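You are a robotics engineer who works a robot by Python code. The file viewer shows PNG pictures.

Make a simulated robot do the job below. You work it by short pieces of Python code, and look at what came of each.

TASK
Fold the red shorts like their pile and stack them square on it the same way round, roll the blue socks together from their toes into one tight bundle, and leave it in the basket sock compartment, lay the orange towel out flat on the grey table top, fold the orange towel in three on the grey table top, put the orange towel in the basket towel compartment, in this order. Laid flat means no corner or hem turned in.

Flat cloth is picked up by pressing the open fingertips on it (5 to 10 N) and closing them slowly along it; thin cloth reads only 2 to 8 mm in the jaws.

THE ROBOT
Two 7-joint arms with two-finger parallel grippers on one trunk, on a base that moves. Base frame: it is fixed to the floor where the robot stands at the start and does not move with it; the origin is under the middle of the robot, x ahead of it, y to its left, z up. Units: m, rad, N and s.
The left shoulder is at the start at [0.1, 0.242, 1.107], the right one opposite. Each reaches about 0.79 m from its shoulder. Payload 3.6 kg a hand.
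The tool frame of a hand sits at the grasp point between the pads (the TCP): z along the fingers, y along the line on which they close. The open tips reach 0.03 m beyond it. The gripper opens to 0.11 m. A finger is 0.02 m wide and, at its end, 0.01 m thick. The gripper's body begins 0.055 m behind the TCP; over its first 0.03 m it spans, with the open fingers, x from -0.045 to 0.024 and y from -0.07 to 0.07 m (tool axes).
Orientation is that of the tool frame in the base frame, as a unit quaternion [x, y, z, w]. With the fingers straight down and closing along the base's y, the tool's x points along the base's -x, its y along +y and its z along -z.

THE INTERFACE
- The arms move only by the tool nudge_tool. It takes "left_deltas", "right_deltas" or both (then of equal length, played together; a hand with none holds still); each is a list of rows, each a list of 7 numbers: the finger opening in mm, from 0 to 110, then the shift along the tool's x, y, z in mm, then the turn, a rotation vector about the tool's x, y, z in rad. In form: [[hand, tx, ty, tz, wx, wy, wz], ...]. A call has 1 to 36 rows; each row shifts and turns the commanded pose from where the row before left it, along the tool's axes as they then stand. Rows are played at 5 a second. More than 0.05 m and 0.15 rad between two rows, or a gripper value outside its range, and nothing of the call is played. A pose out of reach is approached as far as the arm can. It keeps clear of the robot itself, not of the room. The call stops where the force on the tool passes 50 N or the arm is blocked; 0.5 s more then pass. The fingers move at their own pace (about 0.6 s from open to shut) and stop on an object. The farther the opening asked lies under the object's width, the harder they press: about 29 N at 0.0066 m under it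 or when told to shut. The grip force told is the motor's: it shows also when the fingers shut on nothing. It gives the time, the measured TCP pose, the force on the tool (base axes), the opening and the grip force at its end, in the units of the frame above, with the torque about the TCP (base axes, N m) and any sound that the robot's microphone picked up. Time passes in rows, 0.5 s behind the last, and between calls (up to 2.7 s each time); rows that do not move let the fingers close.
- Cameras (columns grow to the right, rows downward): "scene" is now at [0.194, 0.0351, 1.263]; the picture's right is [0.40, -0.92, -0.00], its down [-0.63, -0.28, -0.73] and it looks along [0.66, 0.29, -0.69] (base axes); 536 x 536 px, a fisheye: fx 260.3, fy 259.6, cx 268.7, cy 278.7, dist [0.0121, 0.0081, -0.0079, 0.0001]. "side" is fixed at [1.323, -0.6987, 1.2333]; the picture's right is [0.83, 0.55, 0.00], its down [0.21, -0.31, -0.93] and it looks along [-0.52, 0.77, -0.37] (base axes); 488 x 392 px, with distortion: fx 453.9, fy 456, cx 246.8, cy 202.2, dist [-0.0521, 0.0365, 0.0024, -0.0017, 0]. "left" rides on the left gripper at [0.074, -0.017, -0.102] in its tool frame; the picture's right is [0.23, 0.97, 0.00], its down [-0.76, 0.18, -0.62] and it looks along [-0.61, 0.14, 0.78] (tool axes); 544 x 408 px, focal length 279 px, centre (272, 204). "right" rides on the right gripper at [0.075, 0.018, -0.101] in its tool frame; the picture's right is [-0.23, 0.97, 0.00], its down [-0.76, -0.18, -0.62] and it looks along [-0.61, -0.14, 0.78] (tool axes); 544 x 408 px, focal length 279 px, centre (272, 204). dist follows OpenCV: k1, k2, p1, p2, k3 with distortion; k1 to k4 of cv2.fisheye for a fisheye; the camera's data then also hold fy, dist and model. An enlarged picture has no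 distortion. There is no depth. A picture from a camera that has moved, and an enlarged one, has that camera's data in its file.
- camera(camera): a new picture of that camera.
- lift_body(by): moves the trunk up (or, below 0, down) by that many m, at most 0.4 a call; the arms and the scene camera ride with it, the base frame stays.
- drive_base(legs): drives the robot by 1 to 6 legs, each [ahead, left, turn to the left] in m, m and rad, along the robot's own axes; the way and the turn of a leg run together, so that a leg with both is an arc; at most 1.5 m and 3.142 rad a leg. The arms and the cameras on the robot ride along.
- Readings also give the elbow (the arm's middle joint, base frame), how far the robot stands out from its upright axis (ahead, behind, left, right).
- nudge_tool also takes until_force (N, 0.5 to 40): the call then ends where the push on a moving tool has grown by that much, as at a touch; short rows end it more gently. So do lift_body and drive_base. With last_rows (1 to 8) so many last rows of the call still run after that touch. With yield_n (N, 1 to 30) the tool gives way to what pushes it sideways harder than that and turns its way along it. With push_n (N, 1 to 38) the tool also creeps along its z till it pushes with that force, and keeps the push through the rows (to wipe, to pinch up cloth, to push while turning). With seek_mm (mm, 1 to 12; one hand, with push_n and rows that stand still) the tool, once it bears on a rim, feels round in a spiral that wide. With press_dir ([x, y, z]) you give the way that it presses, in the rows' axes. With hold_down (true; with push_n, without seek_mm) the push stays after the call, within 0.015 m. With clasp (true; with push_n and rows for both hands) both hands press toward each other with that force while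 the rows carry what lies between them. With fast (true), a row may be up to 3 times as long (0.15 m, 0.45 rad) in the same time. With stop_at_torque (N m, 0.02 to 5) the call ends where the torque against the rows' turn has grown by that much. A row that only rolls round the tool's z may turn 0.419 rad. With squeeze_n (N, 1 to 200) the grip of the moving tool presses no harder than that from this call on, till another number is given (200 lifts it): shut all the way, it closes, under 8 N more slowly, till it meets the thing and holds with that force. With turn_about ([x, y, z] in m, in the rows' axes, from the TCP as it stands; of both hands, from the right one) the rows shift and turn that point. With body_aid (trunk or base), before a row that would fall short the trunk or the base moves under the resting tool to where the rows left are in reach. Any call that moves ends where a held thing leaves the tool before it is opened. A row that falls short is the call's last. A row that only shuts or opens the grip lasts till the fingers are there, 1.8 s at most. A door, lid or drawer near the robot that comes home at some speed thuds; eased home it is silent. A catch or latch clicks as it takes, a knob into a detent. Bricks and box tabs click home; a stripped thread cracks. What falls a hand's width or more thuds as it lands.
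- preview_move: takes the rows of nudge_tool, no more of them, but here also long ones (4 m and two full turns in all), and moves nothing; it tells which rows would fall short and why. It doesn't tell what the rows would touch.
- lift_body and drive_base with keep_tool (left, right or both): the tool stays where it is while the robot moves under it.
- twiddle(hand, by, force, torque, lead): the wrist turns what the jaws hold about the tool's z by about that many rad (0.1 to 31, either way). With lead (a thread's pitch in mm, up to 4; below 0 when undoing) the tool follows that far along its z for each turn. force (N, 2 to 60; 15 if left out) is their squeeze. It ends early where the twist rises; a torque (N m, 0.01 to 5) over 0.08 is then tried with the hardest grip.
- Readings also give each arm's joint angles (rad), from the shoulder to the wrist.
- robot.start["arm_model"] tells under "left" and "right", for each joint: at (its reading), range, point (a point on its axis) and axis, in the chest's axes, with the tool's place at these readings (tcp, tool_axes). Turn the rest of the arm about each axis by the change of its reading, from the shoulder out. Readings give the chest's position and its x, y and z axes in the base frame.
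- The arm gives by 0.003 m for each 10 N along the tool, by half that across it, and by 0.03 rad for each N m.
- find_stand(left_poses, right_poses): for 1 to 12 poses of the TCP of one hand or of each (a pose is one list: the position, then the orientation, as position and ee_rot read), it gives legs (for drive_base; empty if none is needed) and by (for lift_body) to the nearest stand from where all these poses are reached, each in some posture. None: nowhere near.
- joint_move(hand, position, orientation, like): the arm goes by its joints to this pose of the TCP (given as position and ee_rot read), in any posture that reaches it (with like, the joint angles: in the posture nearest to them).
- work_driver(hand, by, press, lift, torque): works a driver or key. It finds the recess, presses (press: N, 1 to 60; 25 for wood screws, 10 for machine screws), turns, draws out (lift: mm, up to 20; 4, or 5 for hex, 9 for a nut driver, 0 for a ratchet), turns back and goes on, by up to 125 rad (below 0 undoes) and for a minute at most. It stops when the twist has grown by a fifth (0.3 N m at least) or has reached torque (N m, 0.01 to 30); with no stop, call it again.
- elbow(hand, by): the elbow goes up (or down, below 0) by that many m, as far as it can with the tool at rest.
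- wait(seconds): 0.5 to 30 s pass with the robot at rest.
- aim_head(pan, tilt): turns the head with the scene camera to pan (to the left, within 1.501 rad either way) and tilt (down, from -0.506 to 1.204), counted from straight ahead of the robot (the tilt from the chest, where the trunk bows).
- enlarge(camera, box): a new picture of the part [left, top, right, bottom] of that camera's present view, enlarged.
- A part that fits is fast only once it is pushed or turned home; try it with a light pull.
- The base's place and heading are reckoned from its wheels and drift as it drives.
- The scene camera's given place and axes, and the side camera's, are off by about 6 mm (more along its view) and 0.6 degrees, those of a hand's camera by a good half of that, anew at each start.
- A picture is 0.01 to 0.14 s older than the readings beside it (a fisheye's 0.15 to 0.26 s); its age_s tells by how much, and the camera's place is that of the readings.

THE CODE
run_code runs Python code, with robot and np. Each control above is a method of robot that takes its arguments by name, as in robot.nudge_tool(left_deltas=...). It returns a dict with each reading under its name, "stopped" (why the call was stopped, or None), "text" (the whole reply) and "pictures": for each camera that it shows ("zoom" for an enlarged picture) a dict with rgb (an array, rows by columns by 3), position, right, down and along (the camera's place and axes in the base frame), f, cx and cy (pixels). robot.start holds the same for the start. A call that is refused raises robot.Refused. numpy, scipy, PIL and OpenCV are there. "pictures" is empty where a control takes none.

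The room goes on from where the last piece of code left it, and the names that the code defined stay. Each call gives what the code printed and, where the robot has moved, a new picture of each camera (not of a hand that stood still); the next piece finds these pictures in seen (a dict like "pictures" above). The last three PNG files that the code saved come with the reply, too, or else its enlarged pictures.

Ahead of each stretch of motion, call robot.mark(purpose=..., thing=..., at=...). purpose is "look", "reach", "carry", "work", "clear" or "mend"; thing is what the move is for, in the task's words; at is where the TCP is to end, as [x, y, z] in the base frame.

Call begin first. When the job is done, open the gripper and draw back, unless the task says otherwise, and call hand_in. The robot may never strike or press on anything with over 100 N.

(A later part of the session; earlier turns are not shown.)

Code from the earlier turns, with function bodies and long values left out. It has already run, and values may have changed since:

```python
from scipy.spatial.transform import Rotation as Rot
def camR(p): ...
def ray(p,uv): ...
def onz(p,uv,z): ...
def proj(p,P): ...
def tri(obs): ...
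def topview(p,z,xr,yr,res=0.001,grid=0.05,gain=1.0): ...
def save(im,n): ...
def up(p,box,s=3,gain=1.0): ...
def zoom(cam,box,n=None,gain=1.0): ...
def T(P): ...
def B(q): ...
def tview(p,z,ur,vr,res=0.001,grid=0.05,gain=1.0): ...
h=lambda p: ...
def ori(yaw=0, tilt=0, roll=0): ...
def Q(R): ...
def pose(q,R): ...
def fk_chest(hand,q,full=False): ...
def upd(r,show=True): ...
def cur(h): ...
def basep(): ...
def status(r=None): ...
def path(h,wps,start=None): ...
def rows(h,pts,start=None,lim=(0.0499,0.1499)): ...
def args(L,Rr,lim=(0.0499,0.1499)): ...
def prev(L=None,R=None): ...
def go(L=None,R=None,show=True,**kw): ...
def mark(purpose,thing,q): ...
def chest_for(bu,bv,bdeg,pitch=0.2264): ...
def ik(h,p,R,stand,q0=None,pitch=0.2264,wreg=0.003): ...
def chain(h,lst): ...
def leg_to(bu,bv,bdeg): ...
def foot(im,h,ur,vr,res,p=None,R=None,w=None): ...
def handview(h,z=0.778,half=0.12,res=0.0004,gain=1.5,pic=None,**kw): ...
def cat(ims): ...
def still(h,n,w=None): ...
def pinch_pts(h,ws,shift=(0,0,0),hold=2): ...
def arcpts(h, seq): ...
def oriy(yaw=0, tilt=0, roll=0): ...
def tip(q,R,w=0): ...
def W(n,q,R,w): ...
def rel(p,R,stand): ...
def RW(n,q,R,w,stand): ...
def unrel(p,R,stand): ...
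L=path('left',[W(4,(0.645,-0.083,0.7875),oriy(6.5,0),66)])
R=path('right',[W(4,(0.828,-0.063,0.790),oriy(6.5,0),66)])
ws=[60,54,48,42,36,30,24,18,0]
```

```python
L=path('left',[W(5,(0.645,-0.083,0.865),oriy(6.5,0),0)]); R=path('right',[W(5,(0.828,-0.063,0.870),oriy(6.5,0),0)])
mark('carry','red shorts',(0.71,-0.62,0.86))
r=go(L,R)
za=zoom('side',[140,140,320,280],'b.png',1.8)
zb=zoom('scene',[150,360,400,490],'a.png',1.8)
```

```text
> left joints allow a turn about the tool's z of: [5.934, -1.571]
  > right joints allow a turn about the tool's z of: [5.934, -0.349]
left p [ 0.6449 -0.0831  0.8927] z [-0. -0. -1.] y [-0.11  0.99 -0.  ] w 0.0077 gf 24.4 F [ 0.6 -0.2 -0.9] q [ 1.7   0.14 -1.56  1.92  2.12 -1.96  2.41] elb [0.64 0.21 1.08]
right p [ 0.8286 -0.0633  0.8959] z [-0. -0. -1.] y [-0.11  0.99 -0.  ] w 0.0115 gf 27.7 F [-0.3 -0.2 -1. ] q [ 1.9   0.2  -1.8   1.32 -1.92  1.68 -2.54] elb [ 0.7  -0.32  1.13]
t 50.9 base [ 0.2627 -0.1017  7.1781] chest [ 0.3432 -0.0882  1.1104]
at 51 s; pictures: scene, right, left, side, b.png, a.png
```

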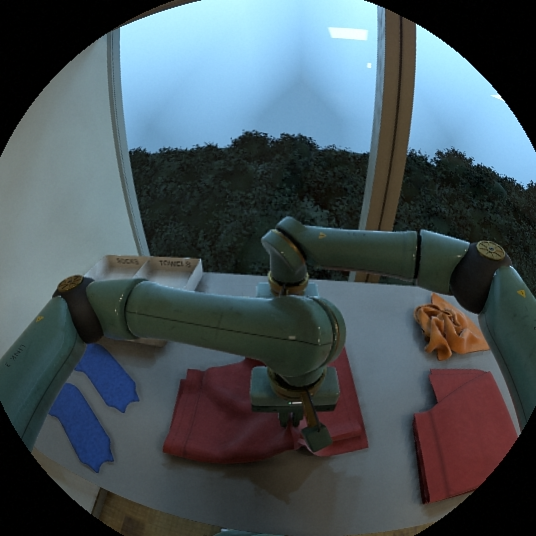

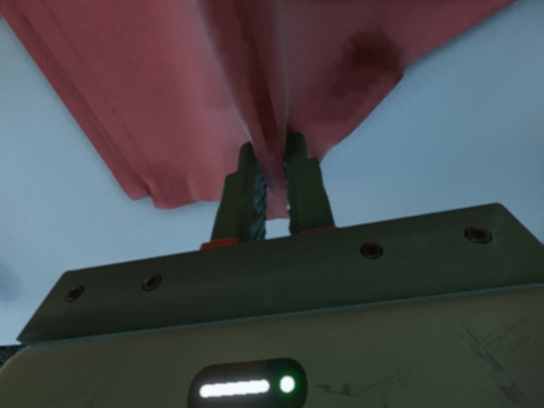

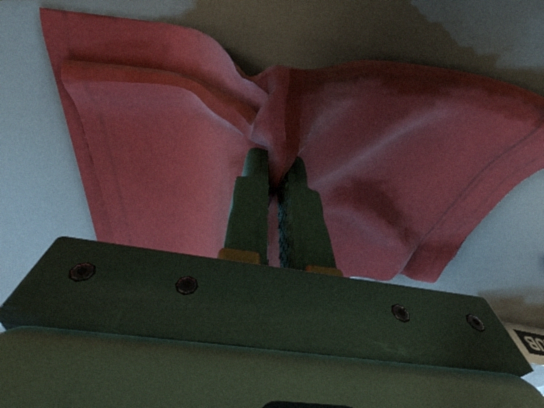

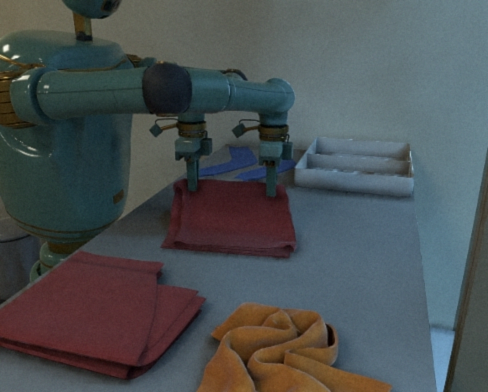

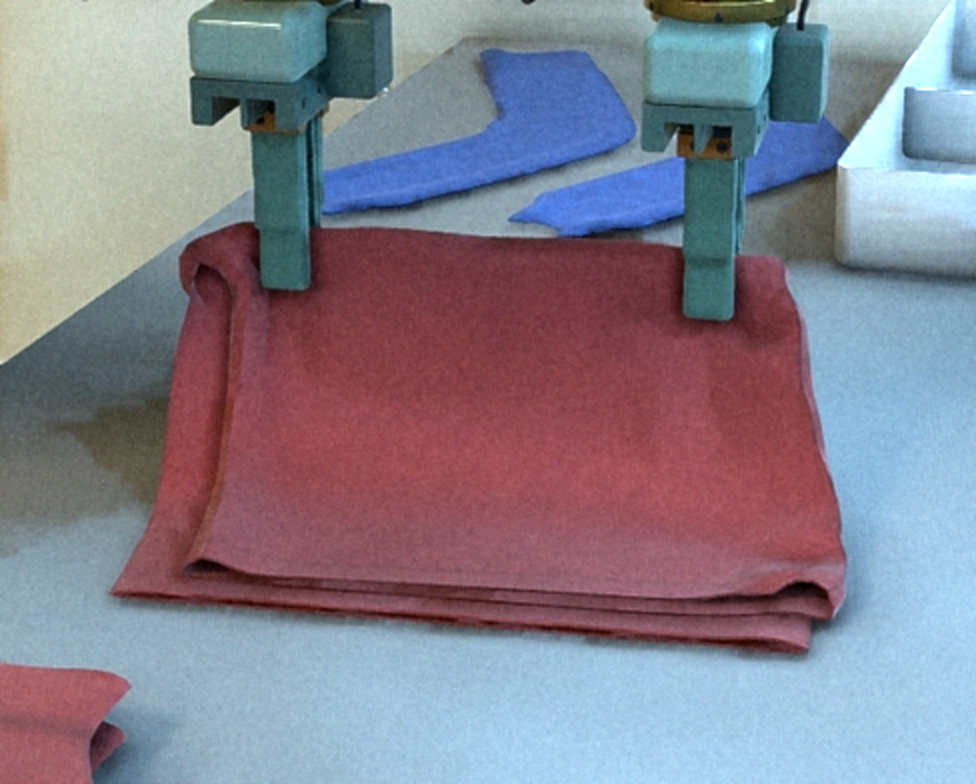

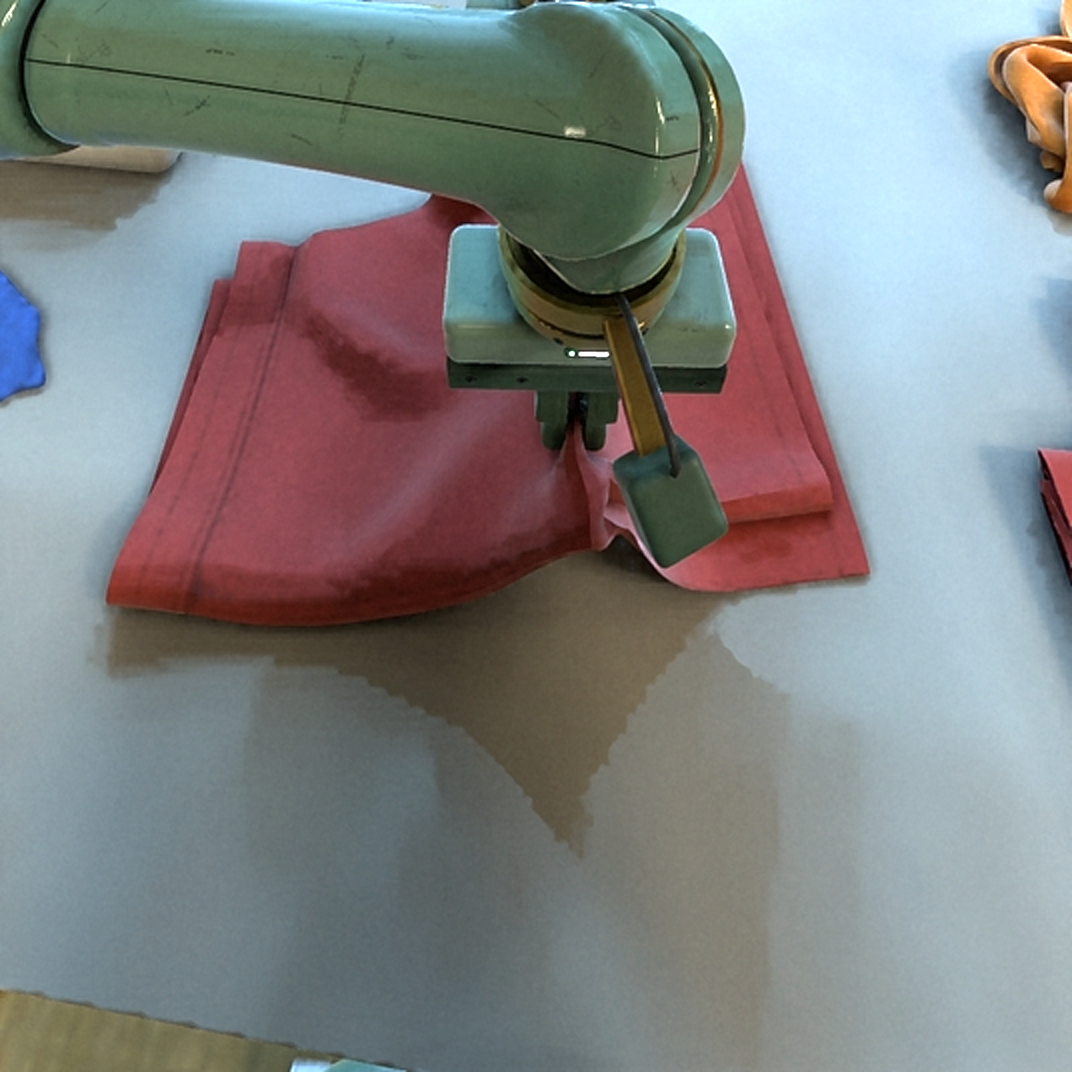

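```python
L=path('left',[W(9,(0.635,-0.09,1.06),oriy(6.5,0),0)]); R=path('right',[W(9,(0.818,-0.070,1.065),oriy(6.5,0),0)])
t=prev(L,R)
if 'short' not in t:
    r=go(L,R)
    za=zoom('side',[120,80,330,280],'b.png',1.8)
```

```text
PREVIEW: every row is in reach
  > left joints allow a turn about the tool's z of: [5.76, -1.047]
  > right joints allow a turn about the tool's z of: [6.283, -0.175]
left p [ 0.6347 -0.0907  1.0892] z [-0. -0. -1.] y [-0.11  0.99 -0.  ] w 0.0077 gf 24.7 F [ 1.  -0.3 -1.1] q [ 2.18  0.11 -1.38  1.77  2.72 -2.11  2.44] elb [0.62 0.19 1.23]
right p [ 0.8179 -0.0705  1.0946] z [ 0. -0. -1.] y [-0.12  0.99 -0.  ] w 0.0115 gf 27.7 F [-0.9 -0.  -1.1] q [ 2.28  0.18 -1.76  1.21 -1.77  2.03 -2.8 ] elb [ 0.67 -0.32  1.25]
t 53.5 base [ 0.2627 -0.1017  7.1781] chest [ 0.3431 -0.0885  1.111 ]
at 54 s; pictures: scene, right, left, side, b.png
```

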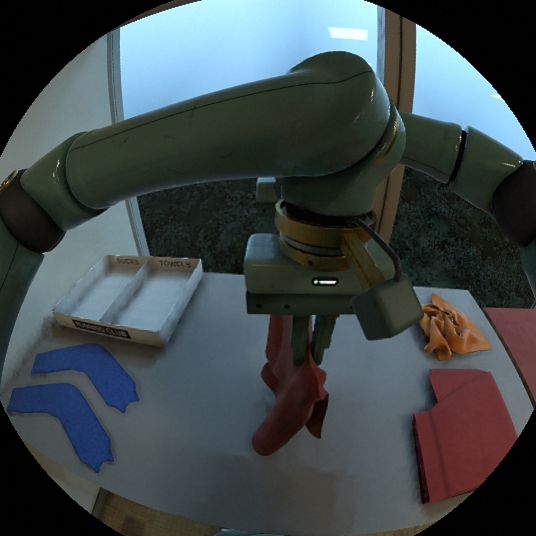

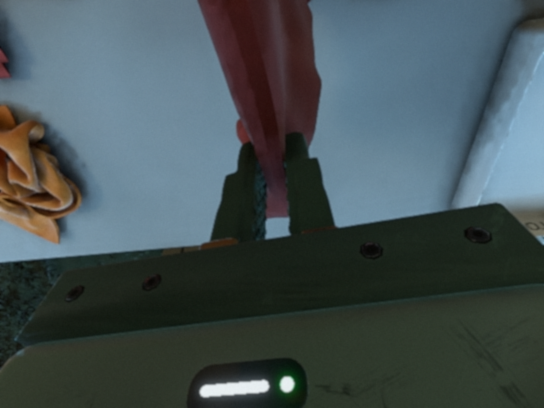

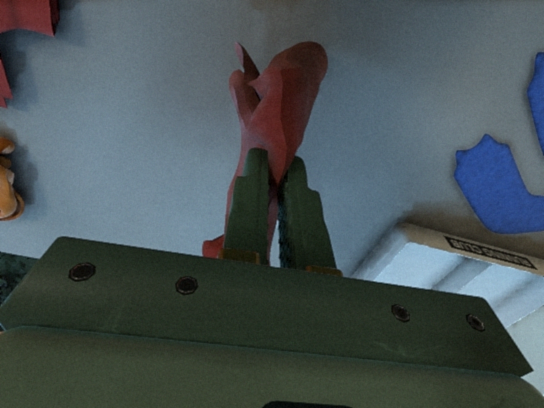

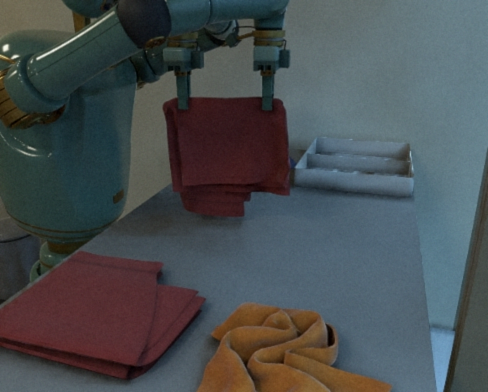

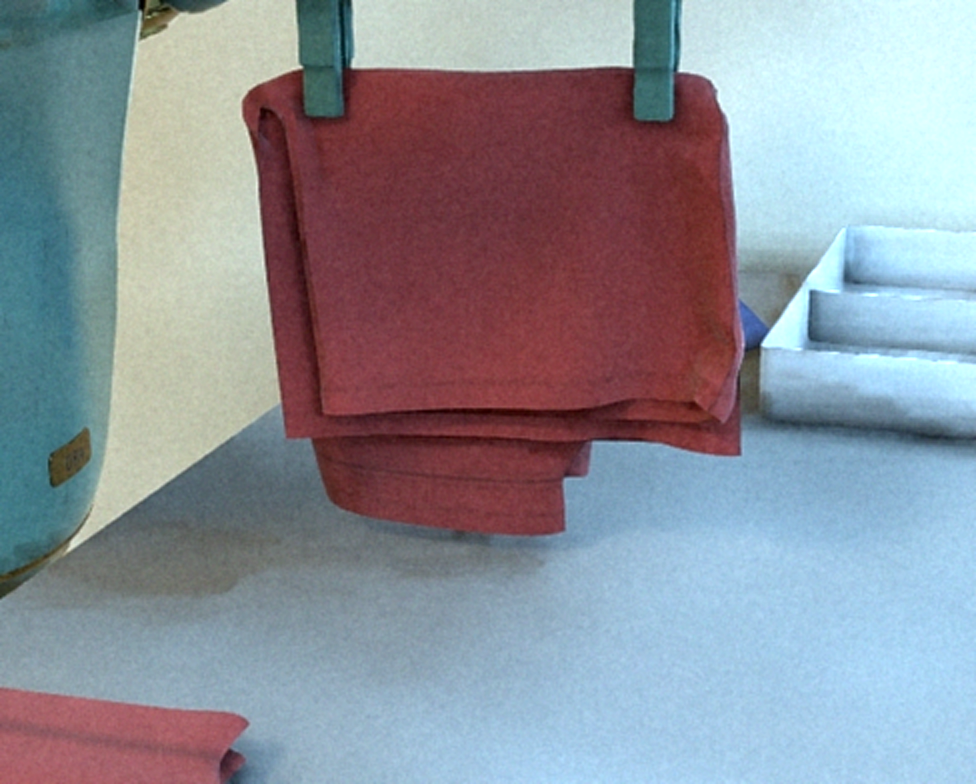

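```python
import re
def laypath(s,roll,uL=0.548,uR=0.732):
    out=[]
    for u,dz in((uL,0),(uR,0.004)):
        out.append([RW(3,(u,-0.31,1.055+dz),ori(0.5,0,0),0,s),RW(2,(u,-0.375,0.995+dz),ori(0.5,0,roll*0.15),0,s),RW(2,(u,-0.45,0.955+dz),ori(0.5,0,roll*0.4),0,s),RW(2,(u,-0.53,0.90+dz),ori(0.5,0,roll*0.7),0,s),RW(3,(u,-0.594,0.835+dz),ori(0.5,0,roll),0,s)])
    return out
for s in [(0.18,-0.48,0),(0.18,-0.53,0),(0.18,-0.58,0),(0.15,-0.53,7),(0.15,-0.58,7),(0.13,-0.58,14),(0.13,-0.64,14)]:
    a,b=laypath(s,40)
    t=robot.preview_move(**args(path('left',a),path('right',b),None))['text']
    print(s,re.sub(r'; (another|no clear|with body)[^\n]*','',t))
```

```text
(0.18, -0.48, 0) left hand would fall short: row 11, 12 (row 11: joint 2, 5, 7 at its end (1 is at the shoulder); short by 0.038 m and 0.07 rad
right hand would fall short: row 2, 3, 4 (row 2: joint 2, 7 at its end (1 is at the shoulder); short by 0.005 m and 0.0 rad
(0.18, -0.53, 0) left hand would fall short: row 12 (row 12: joint 2 at its end (1 is at the shoulder); short by 0.012 m and 0.052 rad
right hand would fall short: row 2, 3, 4, 5 (row 2: joint 2, 7 at its end (1 is at the shoulder); short by 0.042 m and 0.0 rad
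(0.18, -0.58, 0) right hand would fall short: row 2, 3, 4, 5 (row 2: joint 2, 7 at its end (1 is at the shoulder); short by 0.081 m and 0.0 rad
(0.15, -0.53, 7) left hand would fall short: row 11, 12 (row 11: joint 2, 6 at its end (1 is at the shoulder); short by 0.036 m and 0.07 rad
right hand would fall short: row 2, 3, 4, 5 (row 2: joint 7 at its end (1 is at the shoulder); short by 0.035 m and 0.017 rad
(0.15, -0.58, 7) left hand would fall short: row 12 (row 12: joint 2, 6 at its end (1 is at the shoulder); short by 0.009 m and 0.035 rad
right hand would fall short: row 2, 3, 4, 5 (row 2: joint 7 at its end (1 is at the shoulder); short by 0.069 m and 0.017 rad
(0.13, -0.58, 14) left hand would fall short: row 11, 12 (row 11: joint 2, 6 at its end (1 is at the shoulder); short by 0.036 m and 0.07 rad
right hand would fall short: row 2, 3, 4, 5 (row 2: joint 7 at its end (1 is at the shoulder); short by 0.049 m and 0.035 rad
(0.13, -0.64, 14) left hand would fall short: row 12 (row 12: joint 2 at its end (1 is at the shoulder); short by 0.004 m and 0.017 rad
right hand would fall short: row 2, 3, 4, 5 (row 2: joint 7 at its end (1 is at the shoulder); short by 0.088 m and 0.052 rad
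at 57 s; pictures: scene, side
```

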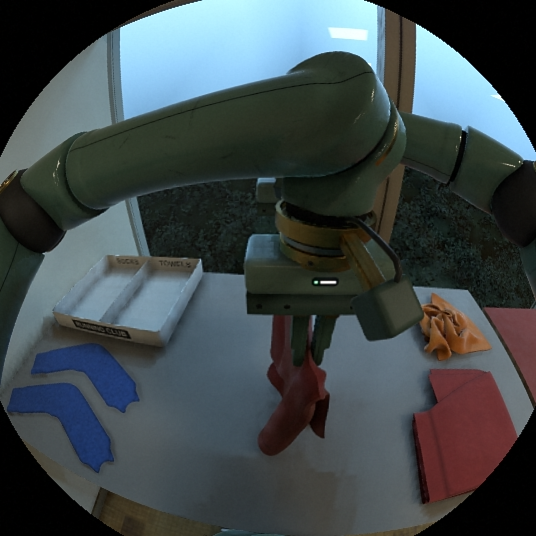

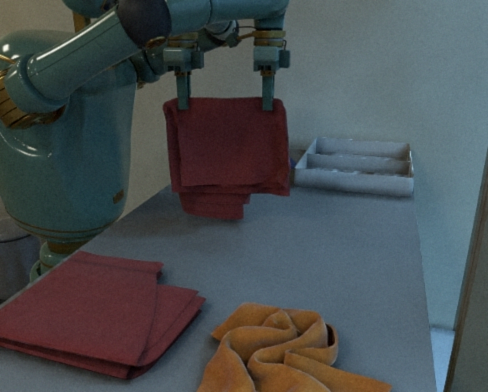

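```python
def stand_for(h,target,bdeg):
    b=basep(); p,_=cur(h); a=np.radians(bdeg-b[2]); Rz=Rot.from_rotvec([0,0,a]).as_matrix()
    d=Rz@(p-[b[0],b[1],0]); return (target[0]-d[0],target[1]-d[1],bdeg)
s=stand_for('left',(0.548,-0.36),1.2); print(s)
r=upd(robot.drive_base(legs=[leg_to(*s)]))
za=zoom('side',[0,90,260,392],'b.png',1.8)
```

```text
(np.float64(0.17692823226333498), np.float64(-0.3322591782964813), 1.2)
left p [ 0.5474 -0.3603  1.0893] z [ 0.  0. -1.] y [-0.01  1.    0.  ] w 0.0077 gf 24.8 F [ 0.8 -0.1 -1.2] q [ 2.18  0.1  -1.38  1.77  2.72 -2.11  2.44] elb [ 0.56 -0.08  1.23]
right p [ 0.7321 -0.3595  1.0945] z [ 0. -0. -1.] y [-0.01  1.   -0.  ] w 0.0115 gf 28.0 F [-0.7 -0.4 -1.1] q [ 2.28  0.18 -1.76  1.21 -1.77  2.03 -2.8 ] elb [ 0.56 -0.59  1.25]
t 61.7 base [ 0.1726 -0.3286  0.8756] chest [ 0.2578 -0.3272  1.111 ]
at 62 s; pictures: scene, right, left, side, b.png
```

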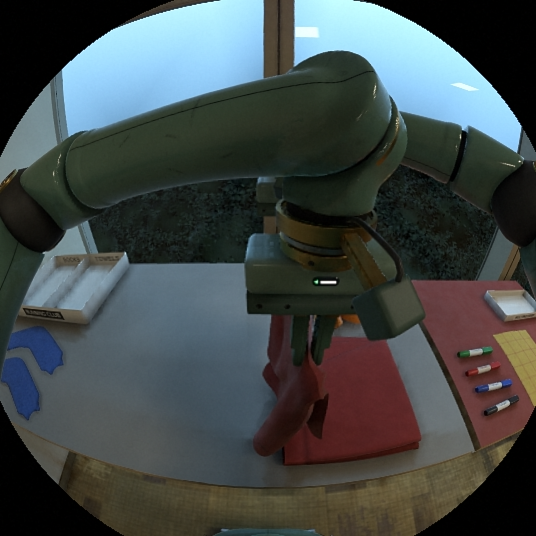

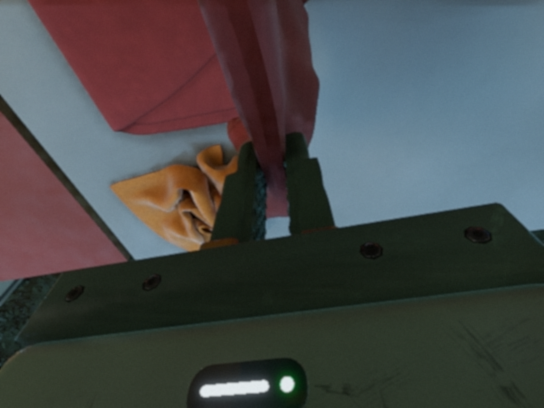

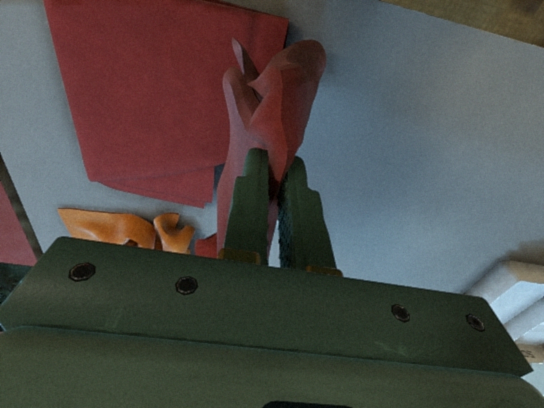

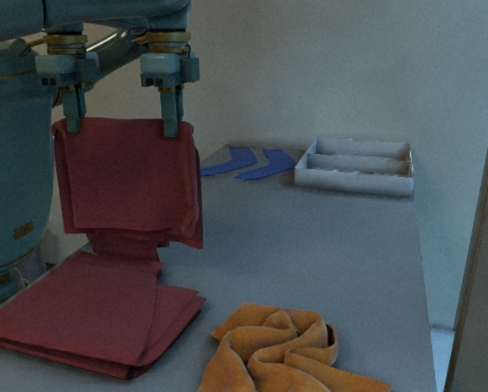

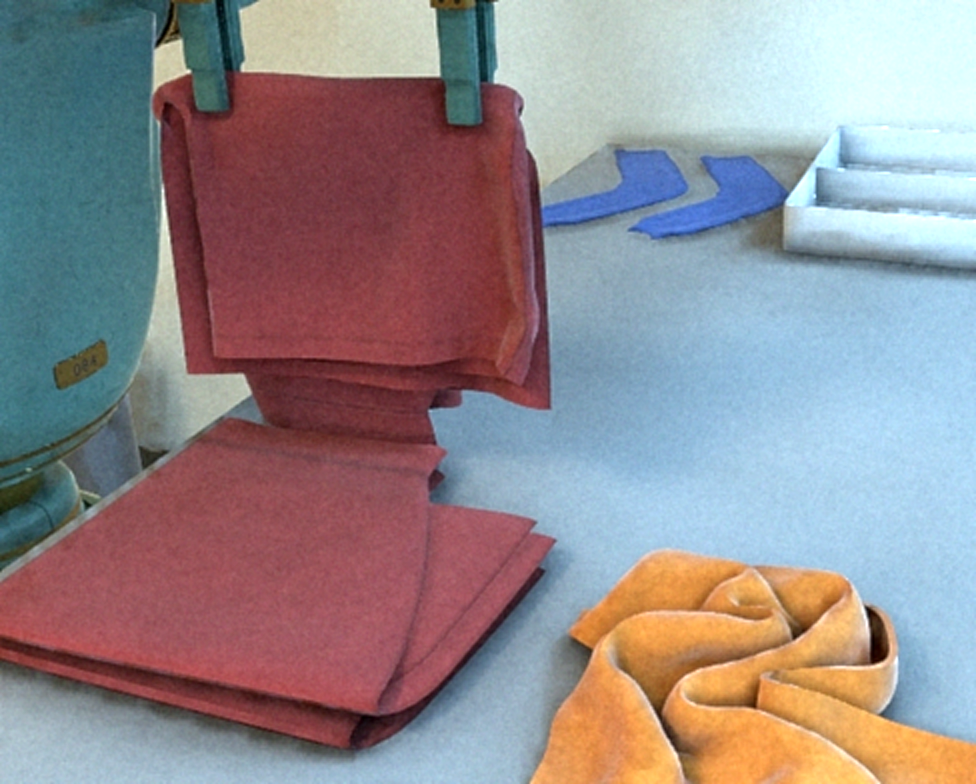

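```python
r=upd(robot.drive_base(legs=[leg_to(0.188,-0.515,0)],keep_tool='both'))
pics={c:robot.camera(camera=c)['pictures'][c] for c in('scene','left','right')}
save(cat([tview(pics[c],0.80,(0.42,0.9),(-0.7,-0.28),res=0.0009,gain=1.6) for c in('scene','left','right')]),'a.png')
```

```text
> cut short: leg 1
left p [ 0.5467 -0.3594  1.0888] z [-0. -0. -1.] y [-0.01  1.   -0.  ] w 0.0077 gf 24.4 F [ 0.3  0.  -1.4] q [ 2.18  0.56 -1.36  2.13  2.82 -2.15  2.4 ] elb [ 0.54 -0.08  1.22]
right p [ 0.7312 -0.3589  1.0938] z [ 0.01 -0.   -1.  ] y [-0.01  1.   -0.  ] w 0.0115 gf 27.4 F [-0.2 -0.5 -1.2] q [ 2.26 -0.3  -1.78  0.68 -1.75  2.1  -2.89] elb [ 0.55 -0.58  1.23]
t 67.0 base [ 0.1895 -0.4579  0.5318] chest [ 0.2689 -0.4606  1.1121]
at 67 s; pictures: scene, side, a.png
```

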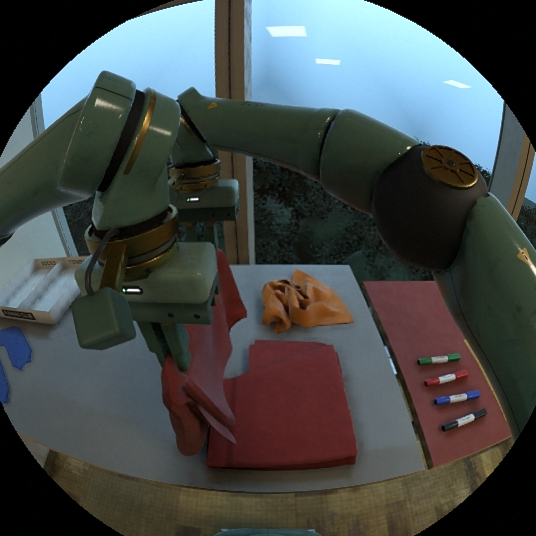

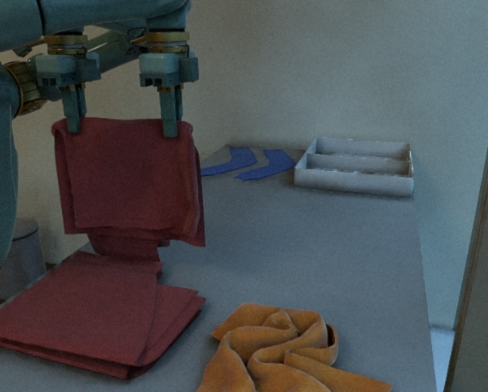

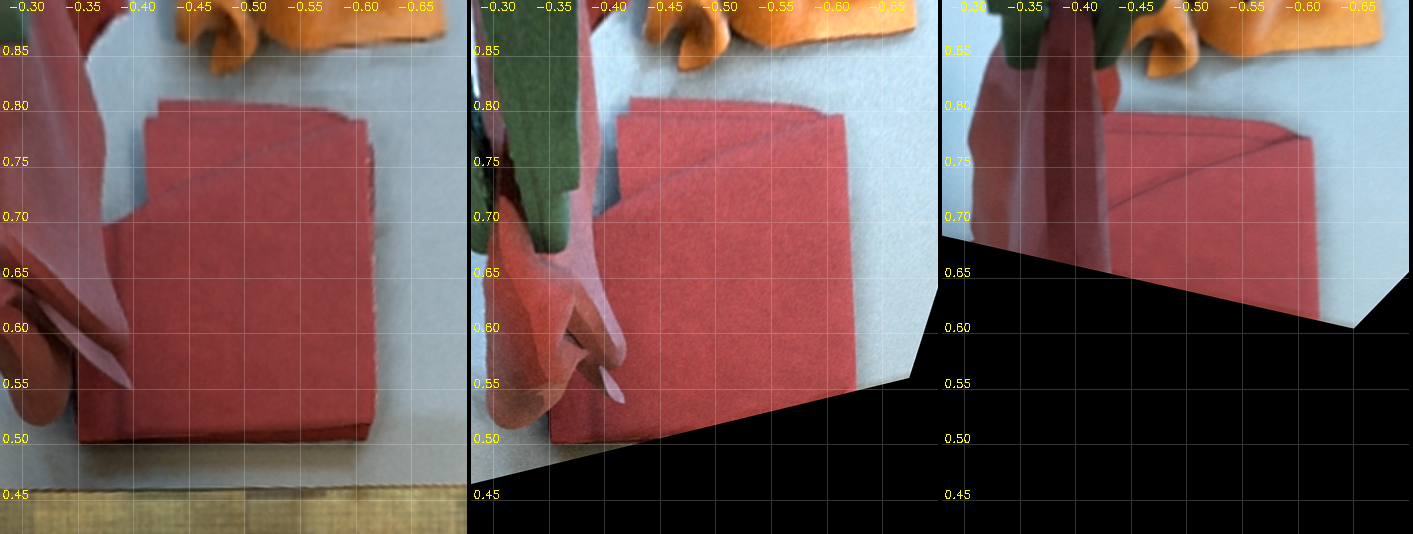

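```python
def lay(seq,yaw=1.3):
    a=[];b=[]
    for n,v,z,roll in seq:
        R_=oriy(yaw,0,roll)
        a.append(W(n,(0.549,v-0.002,z),R_,0)); b.append(W(n,(0.7335,v+0.002,z+0.004),R_,0))
    return path('left',a),path('right',b)
L,R=lay([(3,-0.385,1.012,2),(3,-0.43,0.968,8),(4,-0.485,0.93,16)])
t=prev(L,R)
if 'short' not in t:
    r=go(L,R); za=zoom('side',[0,150,260,392],'b.png',1.8)
```

```text
PREVIEW: every row is in reach
  > left joints allow a turn about the tool's z of: [6.109, -1.222]
  > right joints allow a turn about the tool's z of: [5.934, -0.524]
left p [ 0.549  -0.4954  0.9617] z [-0.01  0.28 -0.96] y [-0.02  0.96  0.28] w 0.0077 gf 24.1 F [ 0.9 -0.2 -0.5] q [ 2.02 -0.06 -1.65  1.78  2.58 -2.12  2.55] elb [ 0.59 -0.26  1.18]
right p [ 0.733  -0.4914  0.9662] z [-0.01  0.27 -0.96] y [-0.02  0.96  0.27] w 0.0077 gf 28.0 F [-0.3  0.1 -0.2] q [ 1.93  0.4  -1.64  1.53 -1.78  1.57 -2.51] elb [ 0.59 -0.79  1.15]
t 71.2 base [ 0.1895 -0.4578  0.5318] chest [ 0.2684 -0.4605  1.1121]
at 71 s; pictures: scene, right, left, side, b.png
```

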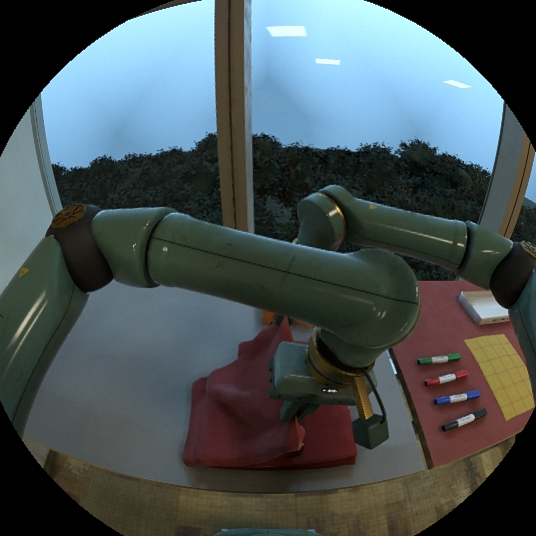

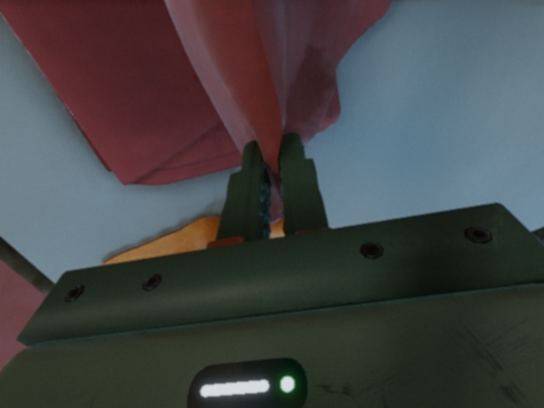

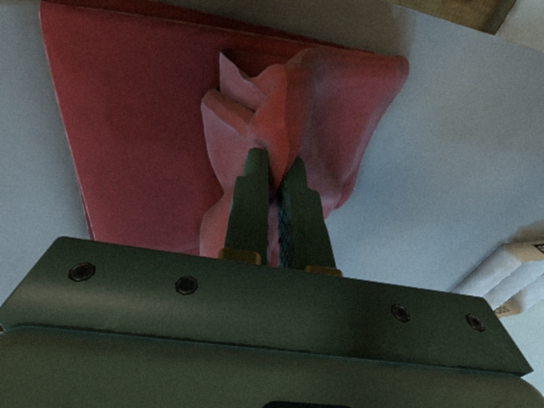

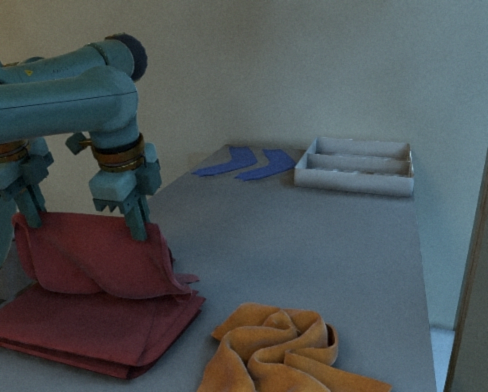

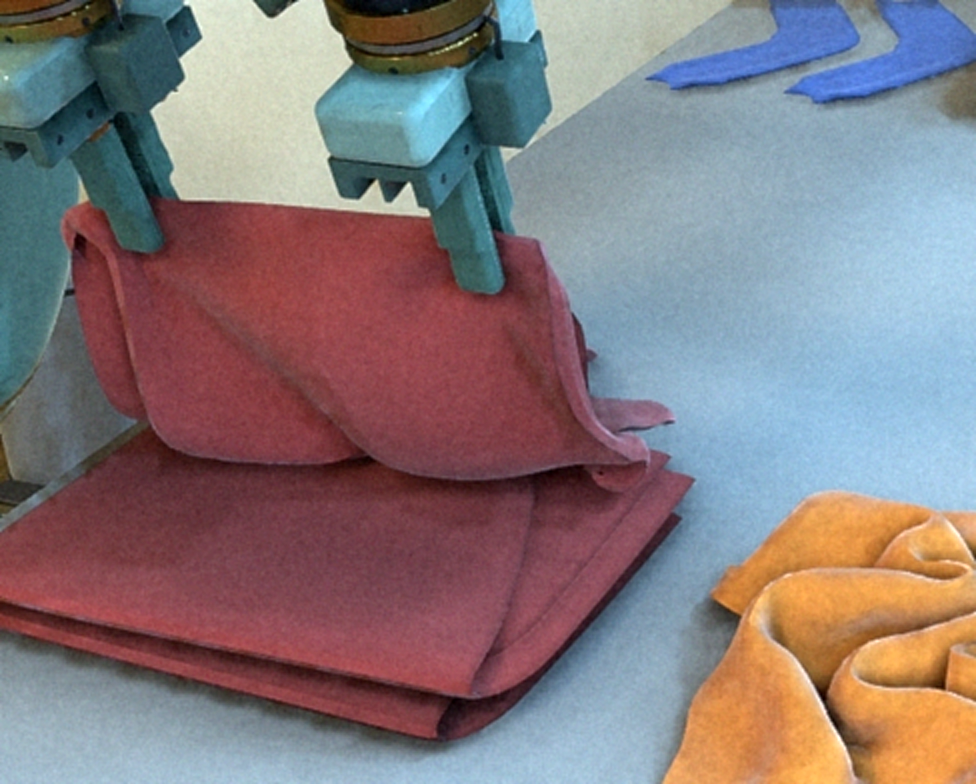

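```python
za=zoom('side',[120,205,220,315],'a.png',2.0)
zb=zoom('scene',[170,310,330,480],'b.png',1.8)
zc=zoom('right',[150,0,420,240],'c.png',1.8)
```

```text
at 71 s; pictures: a.png, b.png, c.png
```

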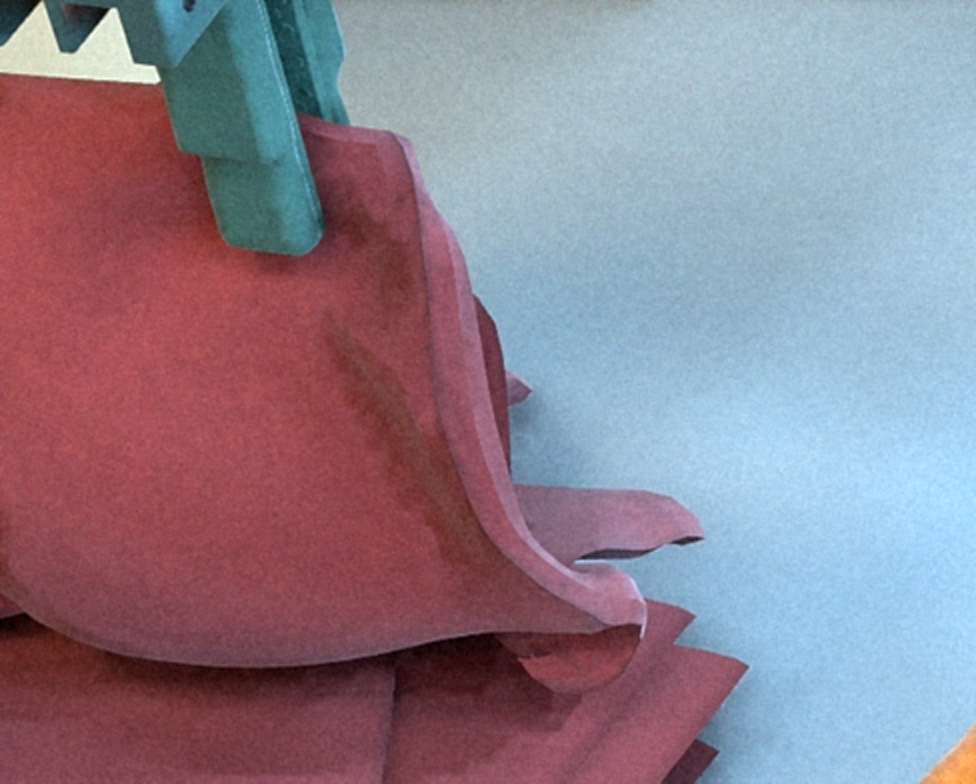

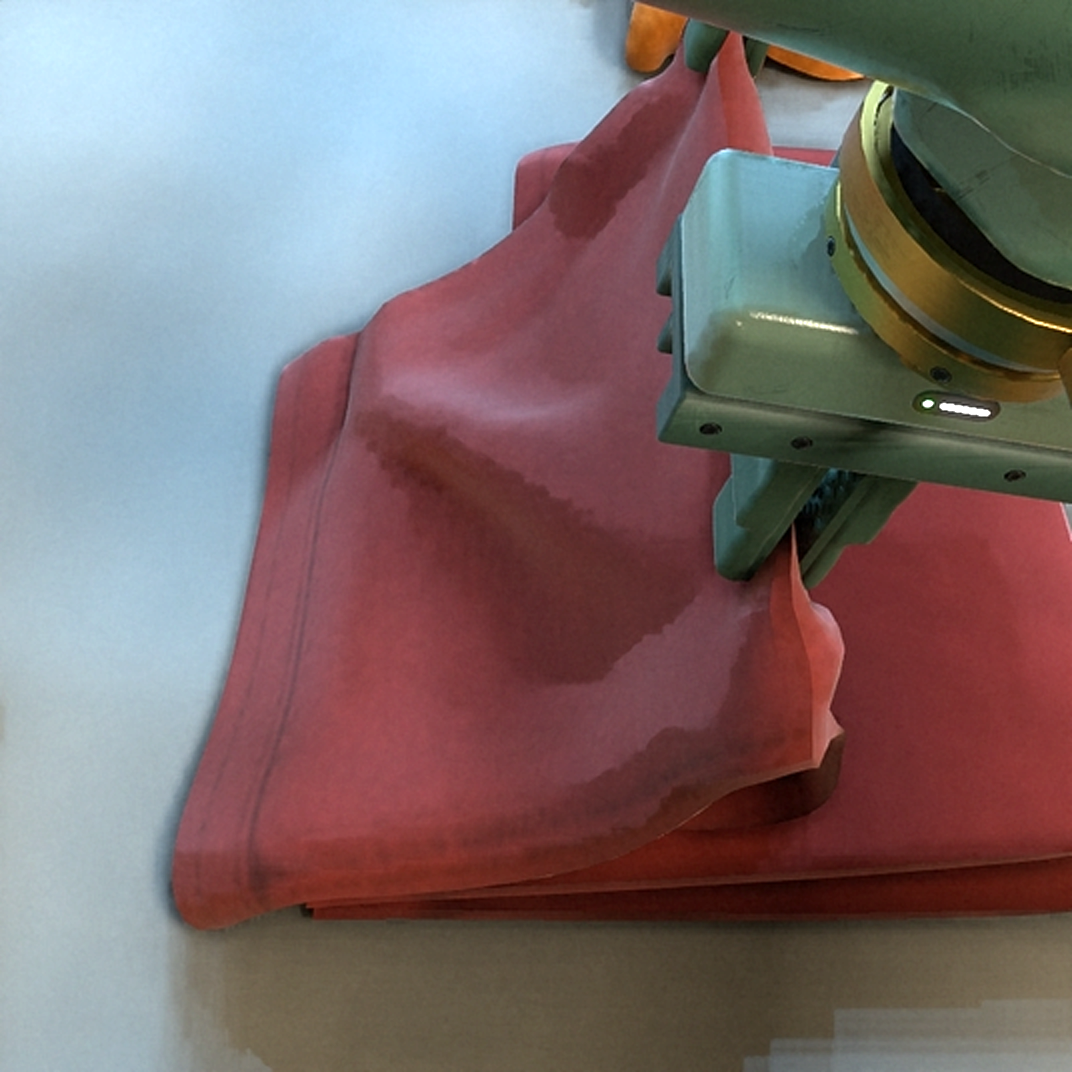

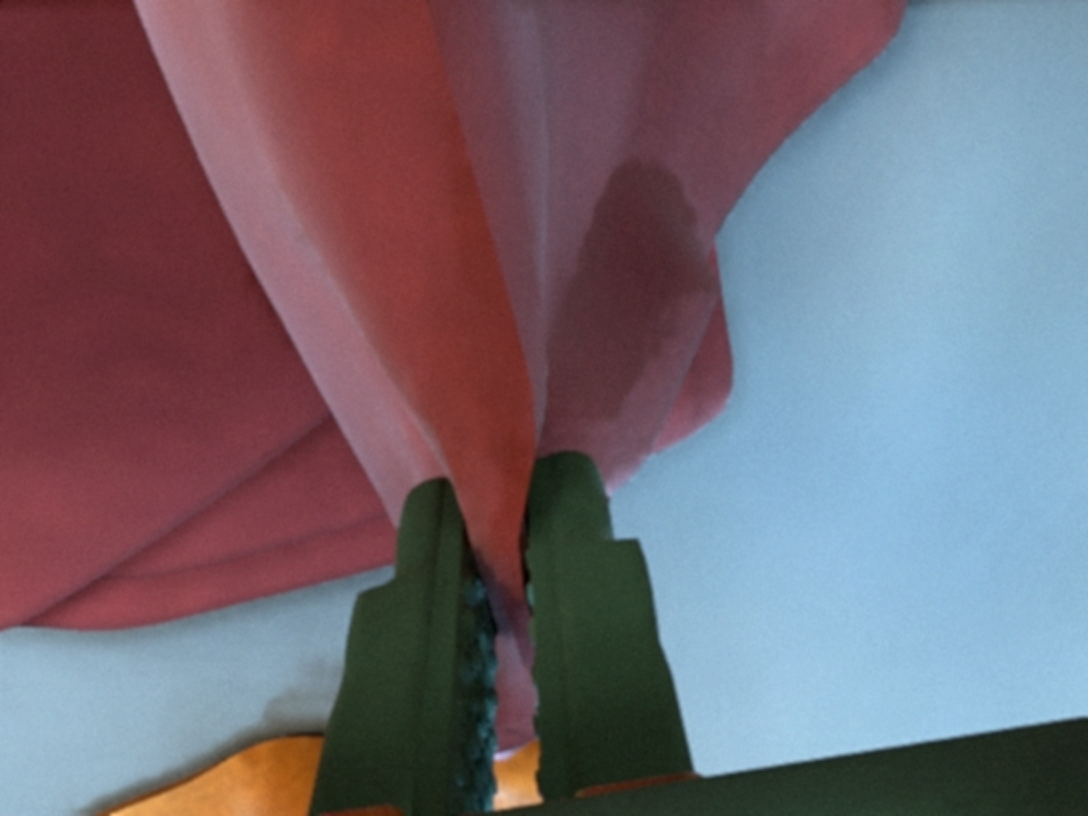

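```python
r=upd(robot.drive_base(legs=[leg_to(0.18,-0.575,0.5)],keep_tool='both'))
L,R=lay([(4,-0.54,0.888,27),(5,-0.592,0.838,42)])
t=prev(L,R)
if 'short' not in t:
    r=go(L,R); za=zoom('side',[0,200,240,392],'b.png',1.8)
    save(tview(robot.camera(camera='scene')['pictures']['scene'],0.81,(0.42,0.9),(-0.7,-0.25),res=0.0006,gain=1.6),'a.png')
```

```text
left p [ 0.5484 -0.494   0.9616] z [-0.01  0.28 -0.96] y [-0.02  0.96  0.28] w 0.0077 gf 24.7 F [ 0.5 -0.6 -0.7] q [ 2.02  0.33 -1.66  2.11  2.55 -2.14  2.51] elb [ 0.57 -0.26  1.17]
right p [ 0.7323 -0.4901  0.966 ] z [-0.01  0.27 -0.96] y [-0.02  0.96  0.27] w 0.0077 gf 27.1 F [-0.1  0.  -0.2] q [ 1.92  0.02 -1.63  1.17 -1.77  1.57 -2.5 ] elb [ 0.59 -0.79  1.15]
t 74.4 base [ 0.1766 -0.578   0.5318] chest [ 0.2584 -0.5766  1.1119]
PREVIEW: every row is in reach
  > left joints allow a turn about the tool's z of: [5.934, -0.349]
  > right joints allow a turn about the tool's z of: [5.76, -0.175]
left p [ 0.5501 -0.6131  0.8668] z [-0.02  0.67 -0.74] y [-0.02  0.74  0.67] w 0.0074 gf 24.1 F [1.2 0.6 0. ] q [ 1.93 -0.4  -2.04  1.37  2.75 -2.3   2.53] elb [ 0.55 -0.48  1.13]
right p [ 0.7342 -0.6095  0.8705] z [-0.02  0.67 -0.74] y [-0.02  0.74  0.67] w 0.0072 gf 26.9 F [-0.2 -0.3 -0.1] q [ 1.5   0.56 -1.44  1.52 -1.62  1.13 -2.68] elb [ 0.55 -0.96  1.03]
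t 76.7 base [ 0.1767 -0.5778  0.5318] chest [ 0.2584 -0.5766  1.1127]
at 77 s; pictures: scene, right, left, side, b.png, a.png
```

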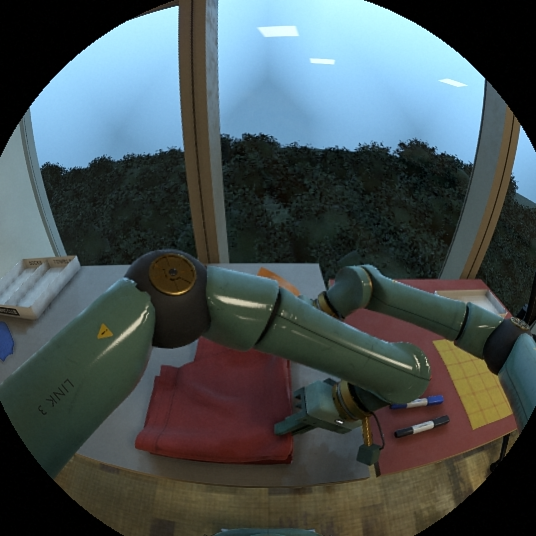

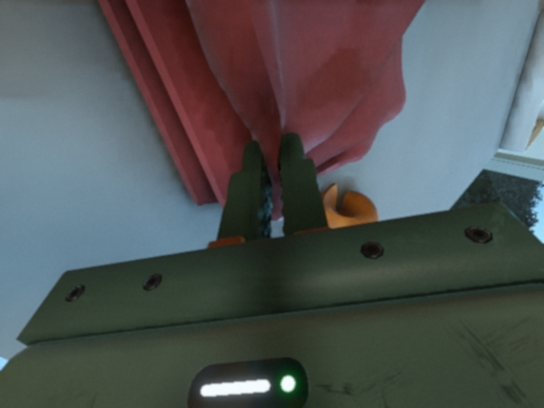

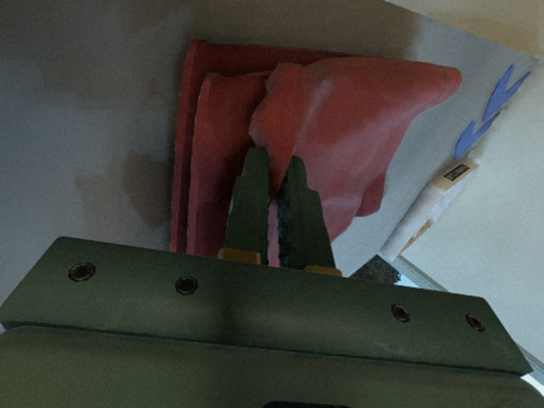

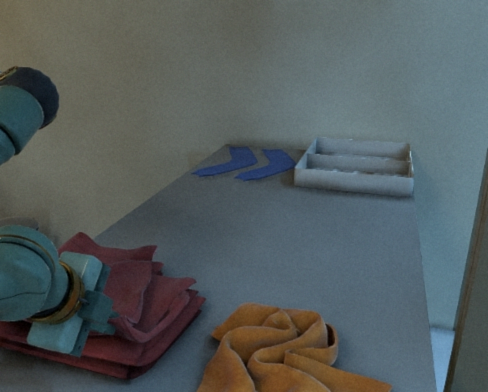

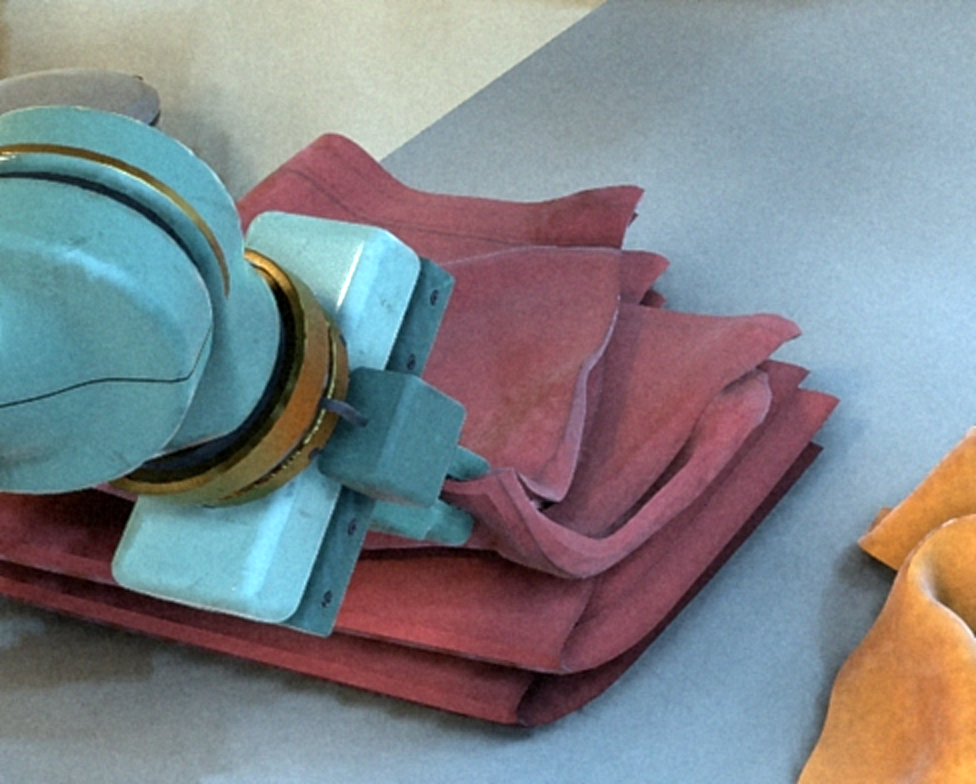

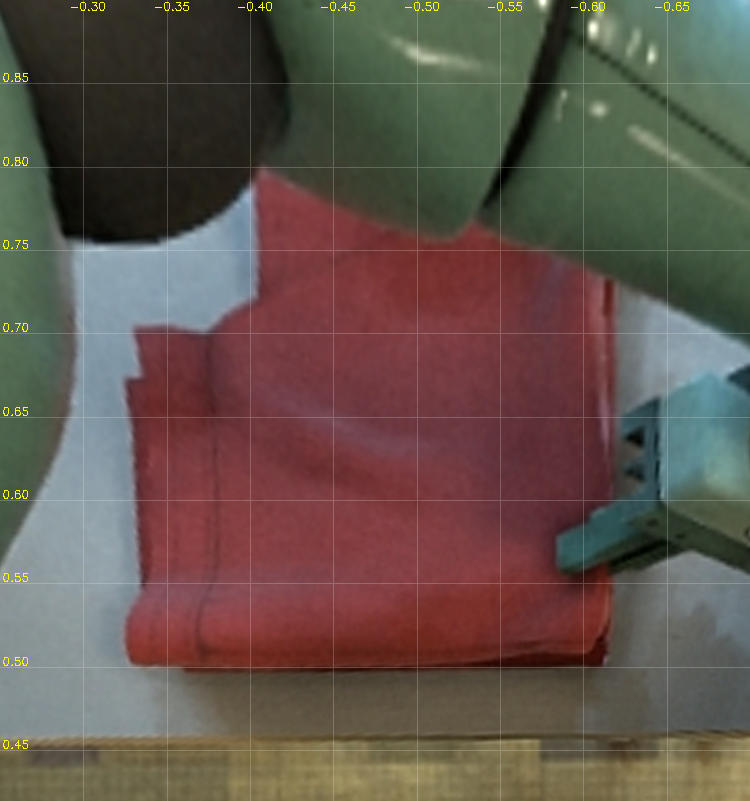

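```python
def lay2(seq,yaw=1.3):
    a=[];b=[]
    for n,v,z,roll,w in seq:
        R_=oriy(yaw,0,roll)
        a.append((n,tip((0.549,v-0.002,z),R_,0),R_,w)); b.append((n,tip((0.7335,v+0.002,z+0.004),R_,0),R_,w))
    return path('left',a),path('right',b)
L,R=lay2([(2,-0.597,0.828,42,0),(3,-0.599,0.829,41,32),(3,-0.635,0.85,33,36),(4,-0.64,0.93,10,45)])
t=prev(L,R)
mark('clear','red shorts',R[-1][0])
r=go(L,R); za=zoom('side',[0,200,240,392],'b.png',1.8)
save(tview(robot.camera(camera='scene')['pictures']['scene'],0.81,(0.42,0.9),(-0.7,-0.25),res=0.0006,gain=1.6),'a.png')
```

```text
PREVIEW: every row is in reach
  > left joints allow a turn about the tool's z of: [6.109, -1.222]
  > right joints allow a turn about the tool's z of: [6.109, -0.349]
left p [ 0.5489 -0.6482  0.9608] z [ 0.    0.18 -0.98] y [-0.02  0.98  0.18] w 0.0461 gf 0.0 F [-0.  -0.5 -0.1] q [ 1.89 -0.11 -1.53  1.69  2.48 -2.2   2.59] elb [ 0.58 -0.39  1.14]
right p [ 0.7338 -0.6442  0.9654] z [-0.01  0.17 -0.98] y [-0.01  0.98  0.17] w 0.0456 gf 0.1 F [ 0.4 -0.2  0. ] q [ 1.97  0.42 -1.68  1.5  -1.82  1.67 -2.59] elb [ 0.57 -0.92  1.16]
t 80.1 base [ 0.1767 -0.5778  0.5318] chest [ 0.2583 -0.5769  1.1125]
at 80 s; pictures: scene, right, left, side, b.png, a.png
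```

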